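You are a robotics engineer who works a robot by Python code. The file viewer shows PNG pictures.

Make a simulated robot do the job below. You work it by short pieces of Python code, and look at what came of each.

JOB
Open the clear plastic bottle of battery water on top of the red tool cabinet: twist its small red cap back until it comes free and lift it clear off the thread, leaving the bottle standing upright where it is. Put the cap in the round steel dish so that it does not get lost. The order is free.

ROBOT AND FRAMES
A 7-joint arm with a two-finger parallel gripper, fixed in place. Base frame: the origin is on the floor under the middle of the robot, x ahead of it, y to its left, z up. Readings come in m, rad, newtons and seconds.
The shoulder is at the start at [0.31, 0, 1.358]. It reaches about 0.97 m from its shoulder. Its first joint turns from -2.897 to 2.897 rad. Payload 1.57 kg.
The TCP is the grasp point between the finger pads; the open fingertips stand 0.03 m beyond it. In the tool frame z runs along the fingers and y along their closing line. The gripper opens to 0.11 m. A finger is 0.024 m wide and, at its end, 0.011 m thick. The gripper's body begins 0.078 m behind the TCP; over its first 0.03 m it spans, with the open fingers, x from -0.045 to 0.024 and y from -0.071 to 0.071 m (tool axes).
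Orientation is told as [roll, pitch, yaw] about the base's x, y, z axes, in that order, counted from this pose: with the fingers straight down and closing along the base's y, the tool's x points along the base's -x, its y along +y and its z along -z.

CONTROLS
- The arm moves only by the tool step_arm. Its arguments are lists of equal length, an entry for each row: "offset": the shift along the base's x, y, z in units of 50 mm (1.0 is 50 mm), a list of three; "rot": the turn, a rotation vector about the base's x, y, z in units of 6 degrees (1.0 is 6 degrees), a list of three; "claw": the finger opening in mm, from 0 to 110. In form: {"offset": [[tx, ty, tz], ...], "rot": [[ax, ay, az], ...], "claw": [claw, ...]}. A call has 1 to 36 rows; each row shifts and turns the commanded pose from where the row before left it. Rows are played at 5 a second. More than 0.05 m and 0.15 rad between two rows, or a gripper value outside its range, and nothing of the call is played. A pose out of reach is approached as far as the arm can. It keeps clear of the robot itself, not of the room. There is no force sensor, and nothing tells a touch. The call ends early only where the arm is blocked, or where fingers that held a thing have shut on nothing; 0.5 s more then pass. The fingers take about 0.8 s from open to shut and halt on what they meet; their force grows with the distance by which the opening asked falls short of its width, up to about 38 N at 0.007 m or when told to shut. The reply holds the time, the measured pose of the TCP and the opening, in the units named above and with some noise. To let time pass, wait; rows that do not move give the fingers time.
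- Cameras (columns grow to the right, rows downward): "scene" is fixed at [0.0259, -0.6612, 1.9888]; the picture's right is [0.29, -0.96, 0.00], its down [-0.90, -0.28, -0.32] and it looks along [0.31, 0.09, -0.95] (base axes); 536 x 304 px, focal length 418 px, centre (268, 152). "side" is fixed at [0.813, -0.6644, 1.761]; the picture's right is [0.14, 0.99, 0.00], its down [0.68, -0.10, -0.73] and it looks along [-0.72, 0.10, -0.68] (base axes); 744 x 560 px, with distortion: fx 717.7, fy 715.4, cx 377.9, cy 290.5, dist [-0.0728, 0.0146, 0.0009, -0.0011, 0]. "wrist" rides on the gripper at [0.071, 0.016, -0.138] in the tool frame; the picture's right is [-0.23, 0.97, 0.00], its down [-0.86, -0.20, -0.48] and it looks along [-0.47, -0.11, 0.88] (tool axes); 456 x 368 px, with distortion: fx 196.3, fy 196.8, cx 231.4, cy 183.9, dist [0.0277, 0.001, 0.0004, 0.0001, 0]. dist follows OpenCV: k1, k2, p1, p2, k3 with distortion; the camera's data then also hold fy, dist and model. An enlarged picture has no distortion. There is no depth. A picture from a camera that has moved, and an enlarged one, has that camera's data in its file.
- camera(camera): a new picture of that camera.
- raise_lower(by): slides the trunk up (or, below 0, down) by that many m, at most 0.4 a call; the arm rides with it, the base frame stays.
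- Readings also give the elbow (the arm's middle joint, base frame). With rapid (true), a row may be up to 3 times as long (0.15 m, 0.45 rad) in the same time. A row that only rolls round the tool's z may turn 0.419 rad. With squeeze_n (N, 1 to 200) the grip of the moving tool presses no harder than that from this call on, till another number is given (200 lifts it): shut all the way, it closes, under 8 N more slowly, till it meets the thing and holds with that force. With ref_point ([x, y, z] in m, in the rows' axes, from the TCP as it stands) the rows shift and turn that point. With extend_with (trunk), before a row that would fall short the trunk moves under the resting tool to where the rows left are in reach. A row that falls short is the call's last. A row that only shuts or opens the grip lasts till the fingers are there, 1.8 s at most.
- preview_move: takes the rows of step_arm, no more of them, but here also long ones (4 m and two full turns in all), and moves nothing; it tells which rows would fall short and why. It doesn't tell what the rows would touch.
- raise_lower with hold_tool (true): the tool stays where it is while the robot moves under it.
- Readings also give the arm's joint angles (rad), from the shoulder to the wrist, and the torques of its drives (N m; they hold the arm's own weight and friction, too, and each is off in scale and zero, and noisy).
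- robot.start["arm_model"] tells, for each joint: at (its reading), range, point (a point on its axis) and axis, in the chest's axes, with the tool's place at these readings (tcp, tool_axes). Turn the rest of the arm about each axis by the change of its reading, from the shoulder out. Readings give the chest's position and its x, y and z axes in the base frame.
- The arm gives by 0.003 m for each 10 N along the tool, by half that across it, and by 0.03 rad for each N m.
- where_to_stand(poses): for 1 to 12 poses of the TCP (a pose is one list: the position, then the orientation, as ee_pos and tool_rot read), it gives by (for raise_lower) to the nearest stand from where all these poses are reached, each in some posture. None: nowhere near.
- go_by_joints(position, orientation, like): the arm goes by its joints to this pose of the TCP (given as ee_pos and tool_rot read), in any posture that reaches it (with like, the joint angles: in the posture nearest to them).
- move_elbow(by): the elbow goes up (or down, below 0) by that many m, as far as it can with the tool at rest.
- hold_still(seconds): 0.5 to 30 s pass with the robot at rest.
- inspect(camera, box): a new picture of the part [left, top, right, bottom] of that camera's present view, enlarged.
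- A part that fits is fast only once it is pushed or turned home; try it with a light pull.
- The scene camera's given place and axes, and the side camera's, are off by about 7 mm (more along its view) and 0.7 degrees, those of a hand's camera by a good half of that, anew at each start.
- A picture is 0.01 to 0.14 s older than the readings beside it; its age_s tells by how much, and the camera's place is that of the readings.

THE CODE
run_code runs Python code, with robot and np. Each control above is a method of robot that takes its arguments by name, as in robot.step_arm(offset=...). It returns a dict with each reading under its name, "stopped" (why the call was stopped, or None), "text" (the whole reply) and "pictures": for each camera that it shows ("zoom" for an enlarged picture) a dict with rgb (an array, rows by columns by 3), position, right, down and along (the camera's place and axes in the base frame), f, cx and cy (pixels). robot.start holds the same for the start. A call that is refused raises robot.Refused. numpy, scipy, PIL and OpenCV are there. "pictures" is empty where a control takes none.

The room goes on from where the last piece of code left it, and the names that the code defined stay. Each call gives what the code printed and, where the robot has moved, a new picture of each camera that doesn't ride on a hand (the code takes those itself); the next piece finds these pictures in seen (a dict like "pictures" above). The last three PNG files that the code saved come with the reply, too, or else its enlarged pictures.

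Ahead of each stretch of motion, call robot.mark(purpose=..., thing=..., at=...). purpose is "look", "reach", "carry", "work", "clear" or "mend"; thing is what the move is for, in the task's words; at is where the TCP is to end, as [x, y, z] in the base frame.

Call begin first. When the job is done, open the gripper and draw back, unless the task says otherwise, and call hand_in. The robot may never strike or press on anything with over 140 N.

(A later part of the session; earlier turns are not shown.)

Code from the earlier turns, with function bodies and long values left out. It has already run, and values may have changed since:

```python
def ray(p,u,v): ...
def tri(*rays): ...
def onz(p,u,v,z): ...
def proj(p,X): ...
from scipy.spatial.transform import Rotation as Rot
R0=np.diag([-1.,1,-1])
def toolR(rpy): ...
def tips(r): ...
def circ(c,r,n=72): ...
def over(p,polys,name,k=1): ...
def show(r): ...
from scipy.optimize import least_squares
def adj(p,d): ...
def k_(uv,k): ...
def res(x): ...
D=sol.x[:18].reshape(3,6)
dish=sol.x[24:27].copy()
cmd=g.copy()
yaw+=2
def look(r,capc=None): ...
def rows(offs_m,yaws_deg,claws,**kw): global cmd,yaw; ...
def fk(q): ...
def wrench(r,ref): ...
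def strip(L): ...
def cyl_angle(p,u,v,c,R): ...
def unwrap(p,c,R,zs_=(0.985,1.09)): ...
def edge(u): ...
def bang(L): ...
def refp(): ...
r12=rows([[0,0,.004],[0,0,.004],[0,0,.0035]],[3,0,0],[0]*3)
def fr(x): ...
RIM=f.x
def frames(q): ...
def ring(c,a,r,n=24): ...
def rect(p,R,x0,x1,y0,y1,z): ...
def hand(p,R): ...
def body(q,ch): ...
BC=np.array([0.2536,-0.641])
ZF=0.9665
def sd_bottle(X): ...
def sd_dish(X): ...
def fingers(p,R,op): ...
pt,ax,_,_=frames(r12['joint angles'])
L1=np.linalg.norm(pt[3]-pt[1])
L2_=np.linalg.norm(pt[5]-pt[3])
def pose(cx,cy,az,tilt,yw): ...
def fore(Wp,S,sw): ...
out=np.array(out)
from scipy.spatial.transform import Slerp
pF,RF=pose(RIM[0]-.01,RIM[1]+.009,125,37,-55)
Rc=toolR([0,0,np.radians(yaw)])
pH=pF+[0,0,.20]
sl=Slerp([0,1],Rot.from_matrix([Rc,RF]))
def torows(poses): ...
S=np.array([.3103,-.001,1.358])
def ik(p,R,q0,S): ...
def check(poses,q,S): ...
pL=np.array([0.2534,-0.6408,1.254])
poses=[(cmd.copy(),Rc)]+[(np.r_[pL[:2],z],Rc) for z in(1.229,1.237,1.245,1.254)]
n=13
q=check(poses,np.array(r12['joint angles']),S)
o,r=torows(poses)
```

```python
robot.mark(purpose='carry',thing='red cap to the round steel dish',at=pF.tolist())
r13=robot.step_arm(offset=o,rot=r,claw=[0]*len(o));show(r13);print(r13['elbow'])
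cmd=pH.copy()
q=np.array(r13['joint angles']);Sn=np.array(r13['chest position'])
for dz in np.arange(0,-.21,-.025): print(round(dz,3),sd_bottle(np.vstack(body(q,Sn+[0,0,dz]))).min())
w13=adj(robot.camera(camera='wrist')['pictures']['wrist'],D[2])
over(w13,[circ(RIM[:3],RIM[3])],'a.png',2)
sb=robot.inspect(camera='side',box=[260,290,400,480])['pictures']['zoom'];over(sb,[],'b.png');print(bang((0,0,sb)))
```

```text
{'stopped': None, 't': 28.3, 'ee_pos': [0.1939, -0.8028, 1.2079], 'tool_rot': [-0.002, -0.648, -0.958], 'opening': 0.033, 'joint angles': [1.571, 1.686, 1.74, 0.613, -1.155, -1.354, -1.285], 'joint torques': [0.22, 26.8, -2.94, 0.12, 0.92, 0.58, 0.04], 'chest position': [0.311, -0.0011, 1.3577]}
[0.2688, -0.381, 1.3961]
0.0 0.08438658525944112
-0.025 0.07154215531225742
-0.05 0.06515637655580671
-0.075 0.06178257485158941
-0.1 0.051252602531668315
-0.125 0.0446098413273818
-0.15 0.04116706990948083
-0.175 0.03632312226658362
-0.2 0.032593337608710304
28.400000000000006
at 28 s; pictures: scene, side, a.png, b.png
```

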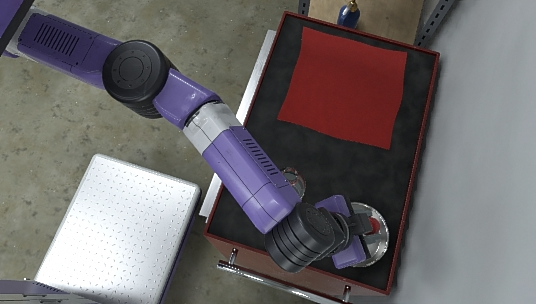

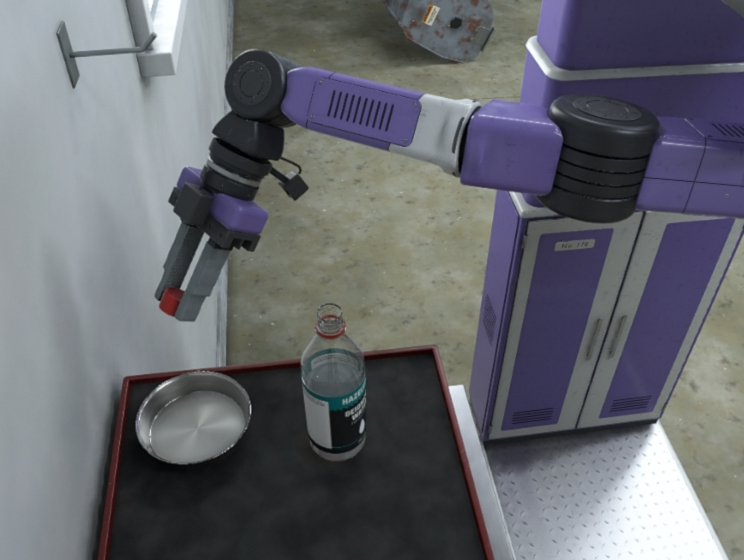

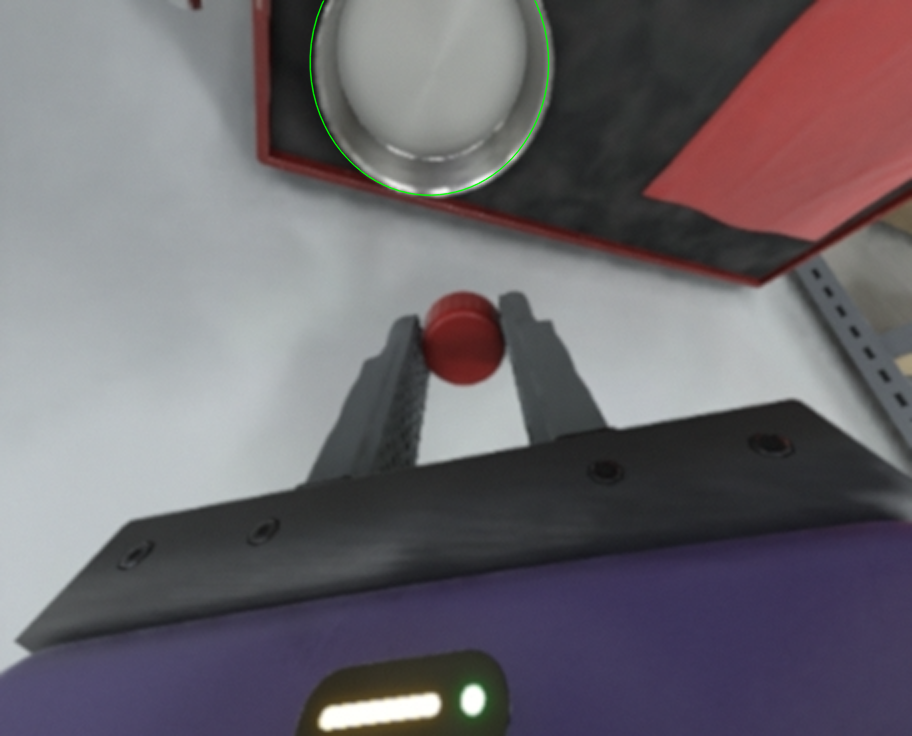

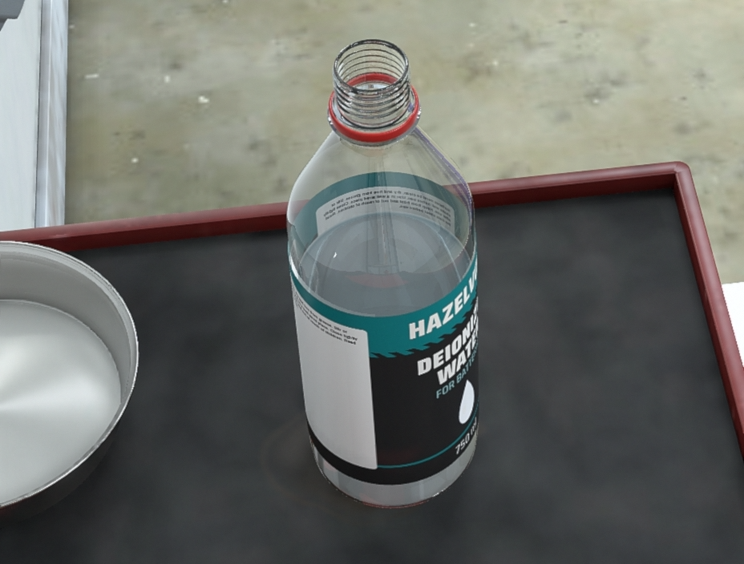

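```python
robot.mark(purpose='carry',thing='red cap to the round steel dish',at=pF.tolist())
r14=robot.raise_lower(by=-0.185);show(r14)
print(sd_bottle(np.vstack(body(r14['joint angles'],np.array(r14['chest position'])))).min())
w14=robot.inspect(camera='wrist',box=[131,60,331,240])['pictures']['zoom']
s14=robot.inspect(camera='side',box=[120,355,270,475])['pictures']['zoom']
c14=robot.inspect(camera='scene',box=[310,195,405,275])['pictures']['zoom']
R=toolR(r14['tool_rot']);p=np.array(r14['ee_pos'])
P=[circ(RIM[:3],RIM[3]),circ(dish,.002),ring(p+R[:,2]*.033,R[:,2],.0168),ring(p+R[:,2]*.012,R[:,2],.0168)]
over(adj(w14,D[2]),P,'a.png',2);over(adj(s14,D[1]),P,'b.png');over(adj(c14,D[0]),P,'c.png',2)
```

```text
{'stopped': None, 't': 30.9, 'ee_pos': [0.1949, -0.8011, 1.0239], 'tool_rot': [-0.003, -0.644, -0.954], 'opening': 0.033, 'joint angles': [1.576, 1.684, 1.737, 0.602, -1.157, -1.356, -1.281], 'joint torques': [0.73, 26.67, -2.15, 0.35, 1.01, 0.53, 0.02], 'chest position': [0.3103, -0.0015, 1.1727]}
0.03474948110090289
at 31 s; pictures: scene, side, a.png, b.png, c.png
```

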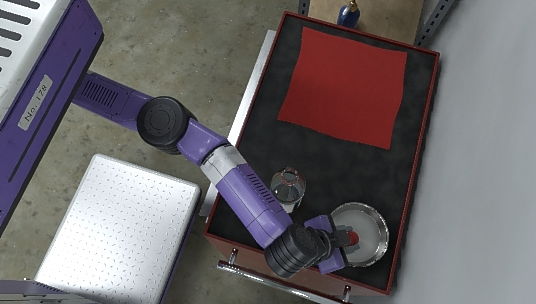

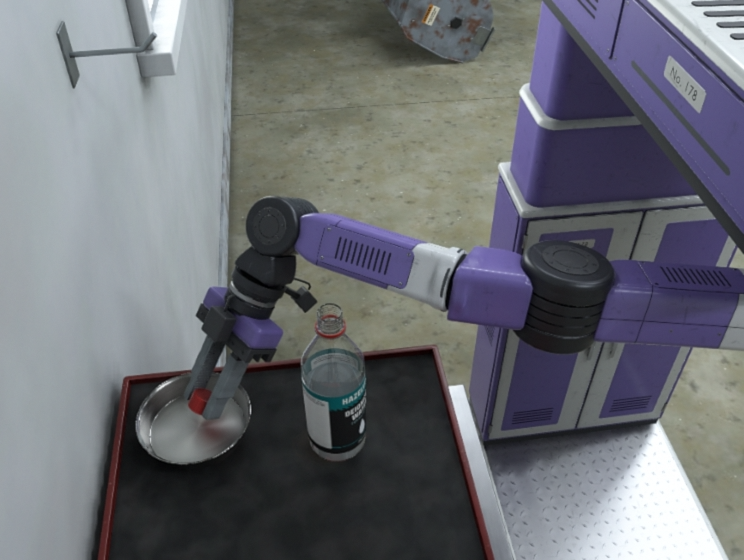

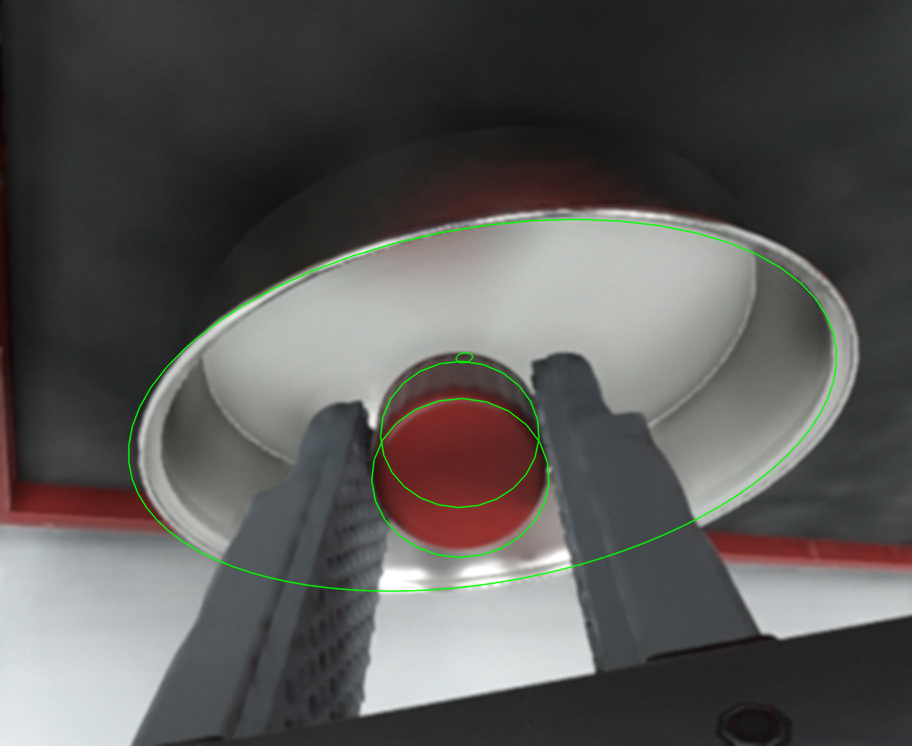

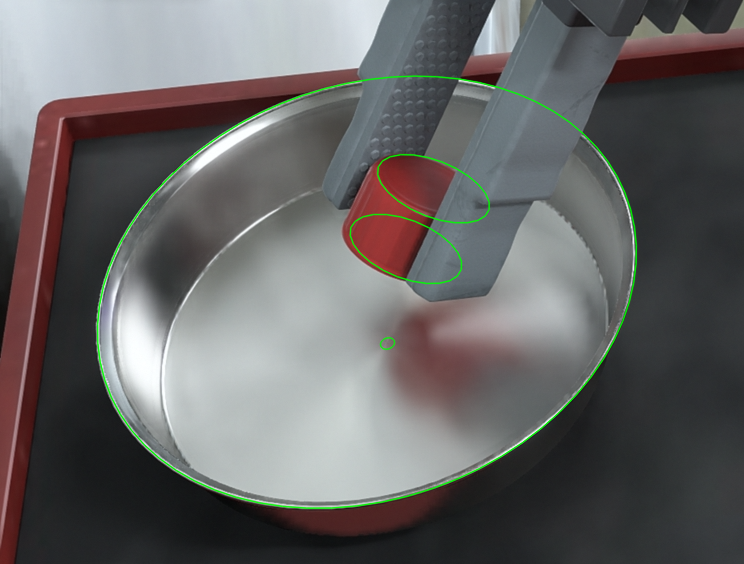

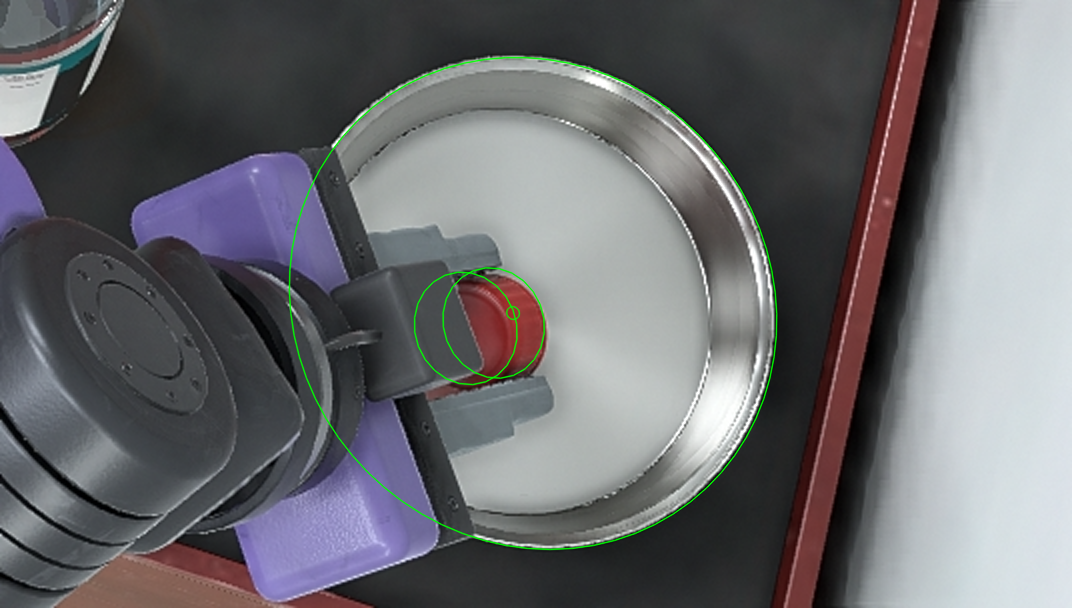

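```python
robot.mark(purpose='carry',thing='red cap to the round steel dish',at=[0.195,-0.8015,1.006])
r15=robot.step_arm(offset=[[0,0,-.008/.05],[0,0,-.006/.05],[0,0,-.0035/.05]],rot=[[0,0,0]]*3,claw=[0]*3);show(r15)
print(wrench(r15,r14))
if abs(r15['ee_pos'][2]-1.0055)<.003:
    robot.mark(purpose='clear',thing='red cap in the round steel dish',at=r15['ee_pos'])
    r16=robot.step_arm(offset=[[0,0,0]]*2,rot=[[0,0,0]]*2,claw=[38,48]);show(r16)
w16=robot.inspect(camera='wrist',box=[131,60,331,240])['pictures']['zoom']
s16=robot.inspect(camera='side',box=[120,355,270,475])['pictures']['zoom']
over(w16,[],'a.png',2);over(s16,[],'b.png')
```

```text
{'stopped': None, 't': 31.8, 'ee_pos': [0.1939, -0.8015, 1.0096], 'tool_rot': [-0.007, -0.651, -0.955], 'opening': 0.033, 'joint angles': [1.569, 1.665, 1.737, 0.618, -1.138, -1.34, -1.302], 'joint torques': [-0.73, 22.06, -2.3, 1.25, 0.25, 0.21, -0.01], 'chest position': [0.3102, -0.0011, 1.1728]}
[ 6.2933 14.8963 -5.6435 -2.8244  1.2082 -1.9468]
at 32 s; pictures: scene, side, a.png, b.png
```

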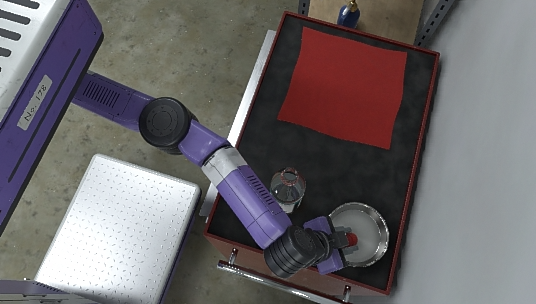

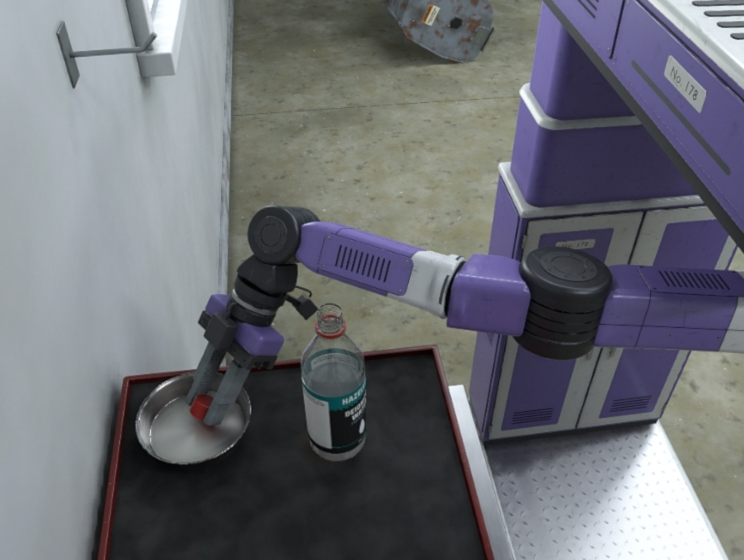

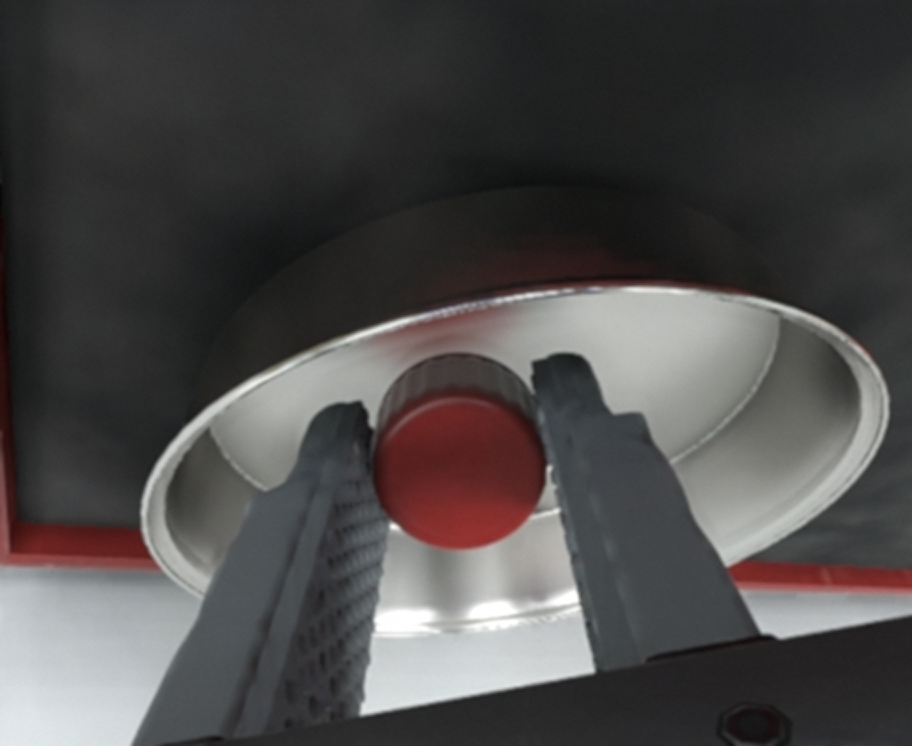

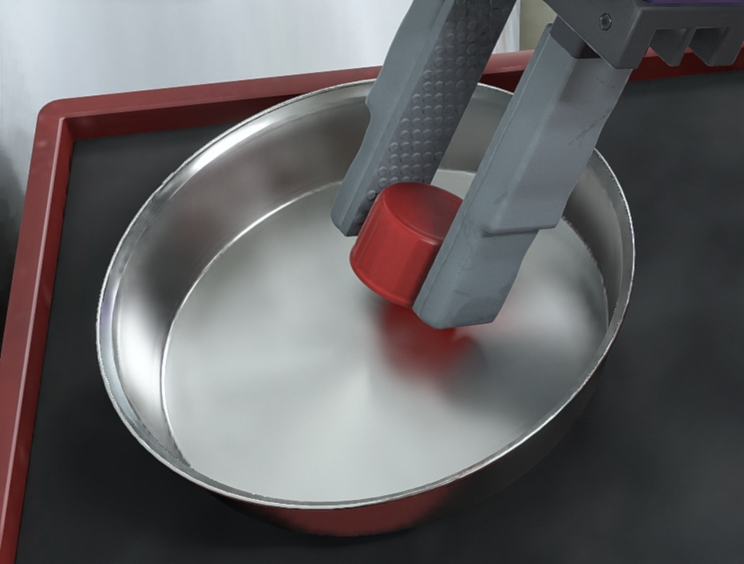

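```python
robot.mark(purpose='clear',thing='red cap in the round steel dish',at=[0.194,-0.8015,1.21])
r16=robot.step_arm(offset=[[0,0,.0015/.05],[0,0,0]],rot=[[0,0,0]]*2,claw=[37,52]);show(r16)
w16=robot.inspect(camera='wrist',box=[131,60,331,240])['pictures']['zoom']
s16=robot.inspect(camera='side',box=[120,355,270,475])['pictures']['zoom']
over(w16,[],'a.png',2);over(s16,[],'b.png')
```

```text
{'stopped': None, 't': 32.3, 'ee_pos': [0.1945, -0.8029, 1.0071], 'tool_rot': [-0.003, -0.642, -0.957], 'opening': 0.0524, 'joint angles': [1.574, 1.662, 1.733, 0.602, -1.143, -1.34, -1.29], 'joint torques': [0.77, 27.15, -2.47, -0.11, 0.93, 0.47, 0.01], 'chest position': [0.3103, -0.0016, 1.1725]}
at 32 s; pictures: scene, side, a.png, b.png
```

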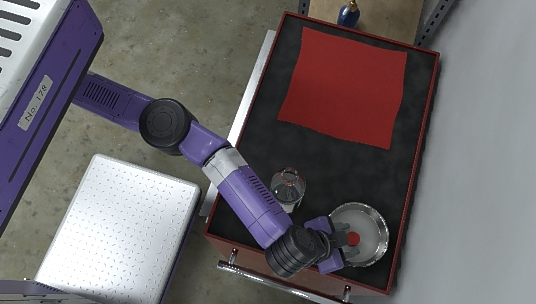

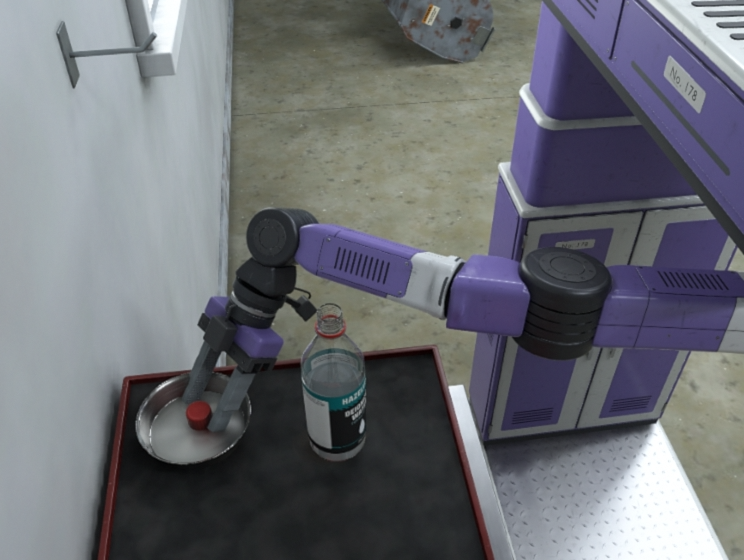

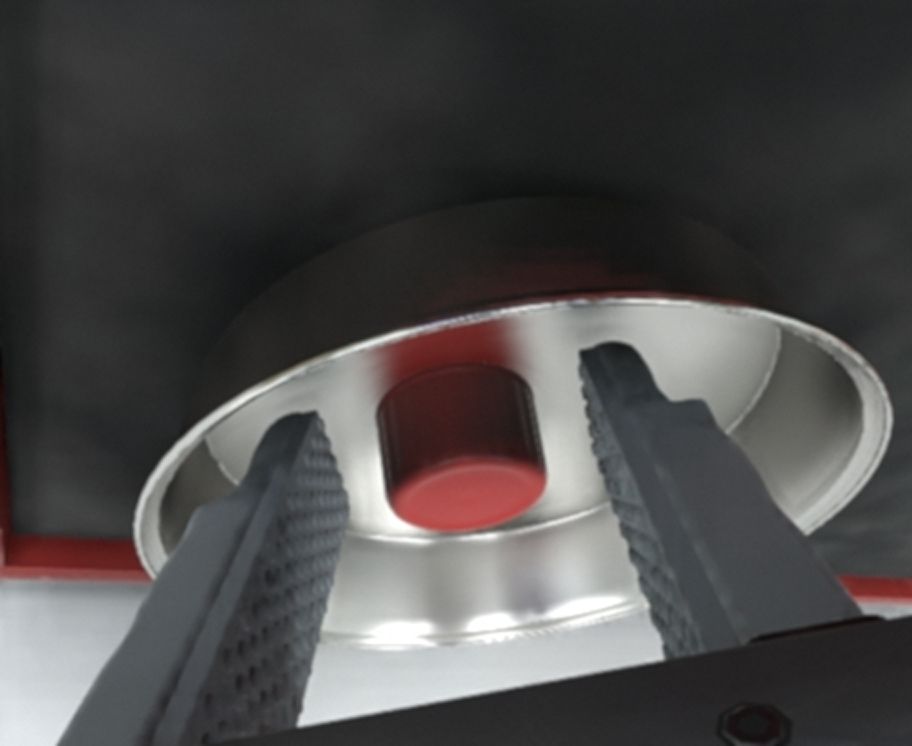

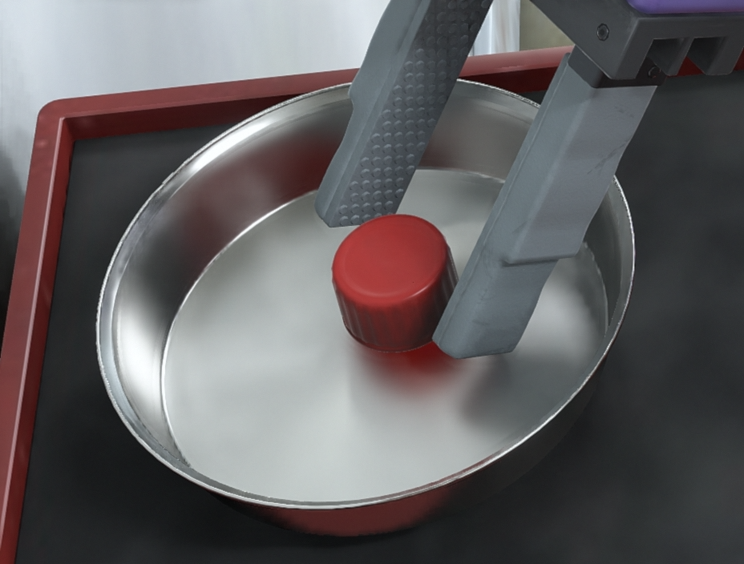

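```python
robot.mark(purpose='clear',thing='red cap in the round steel dish',at=[0.194,-0.802,1.207])
r17=robot.raise_lower(by=0.20);show(r17)
sb=robot.inspect(camera='side',box=[260,290,400,480])['pictures']['zoom'];over(sb,[],'a.png');print(bang((0,0,sb)))
s17=robot.inspect(camera='side',box=[120,355,270,475])['pictures']['zoom'];over(s17,[],'b.png')
```

```text
{'stopped': None, 't': 35.3, 'ee_pos': [0.195, -0.8021, 1.206], 'tool_rot': [-0.002, -0.64, -0.957], 'opening': 0.0524, 'joint angles': [1.571, 1.656, 1.724, 0.609, -1.133, -1.346, -1.293], 'joint torques': [0.21, 27.54, -2.74, -0.28, 1.07, 0.64, 0.06], 'chest position': [0.3103, -0.0012, 1.3734]}
28.400000000000006
at 35 s; pictures: scene, side, a.png, b.png
```

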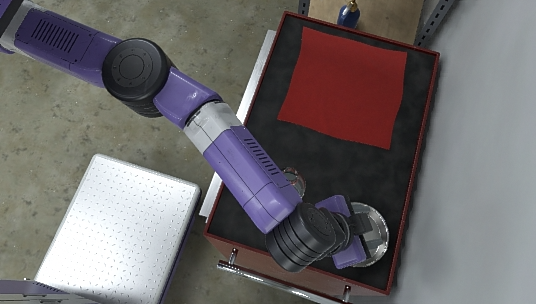

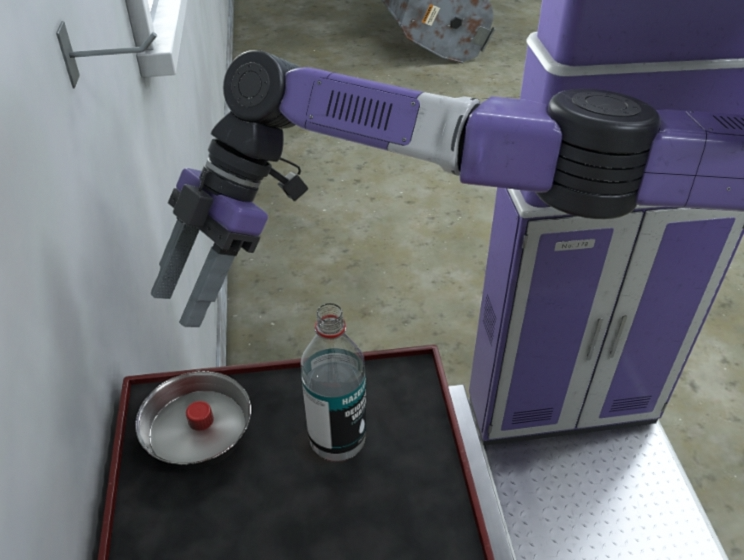

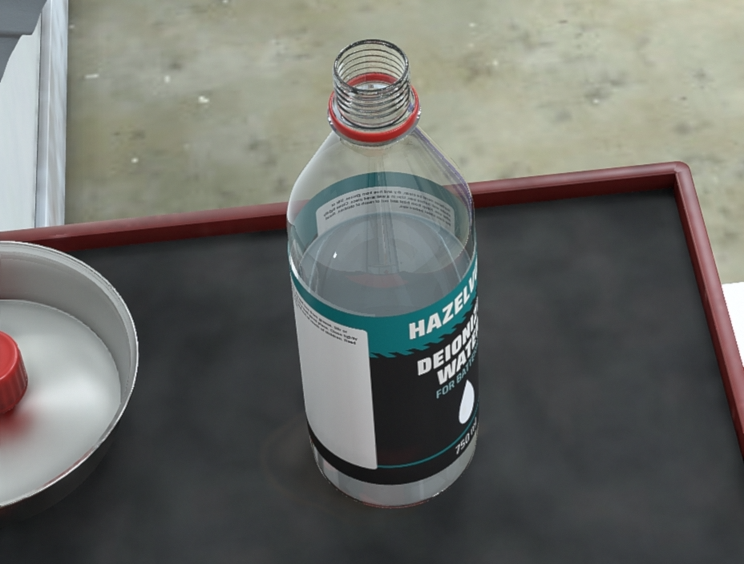

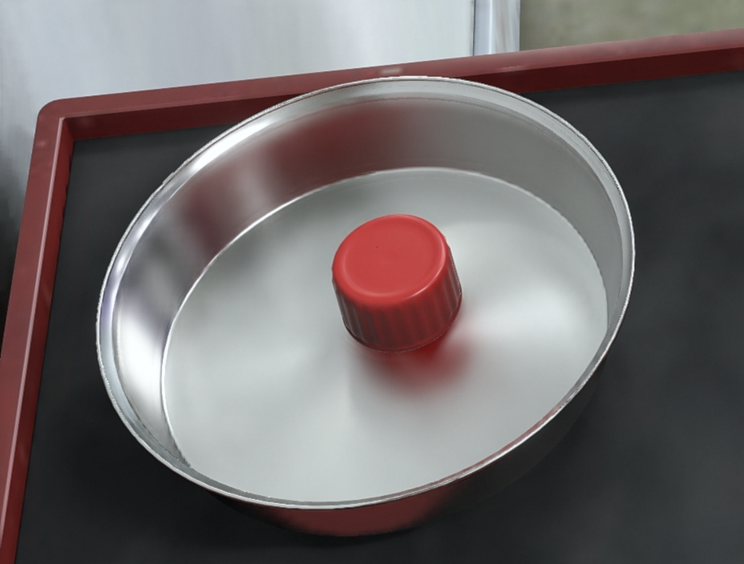

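Request:
hand_in()

```text
Handed in.
```

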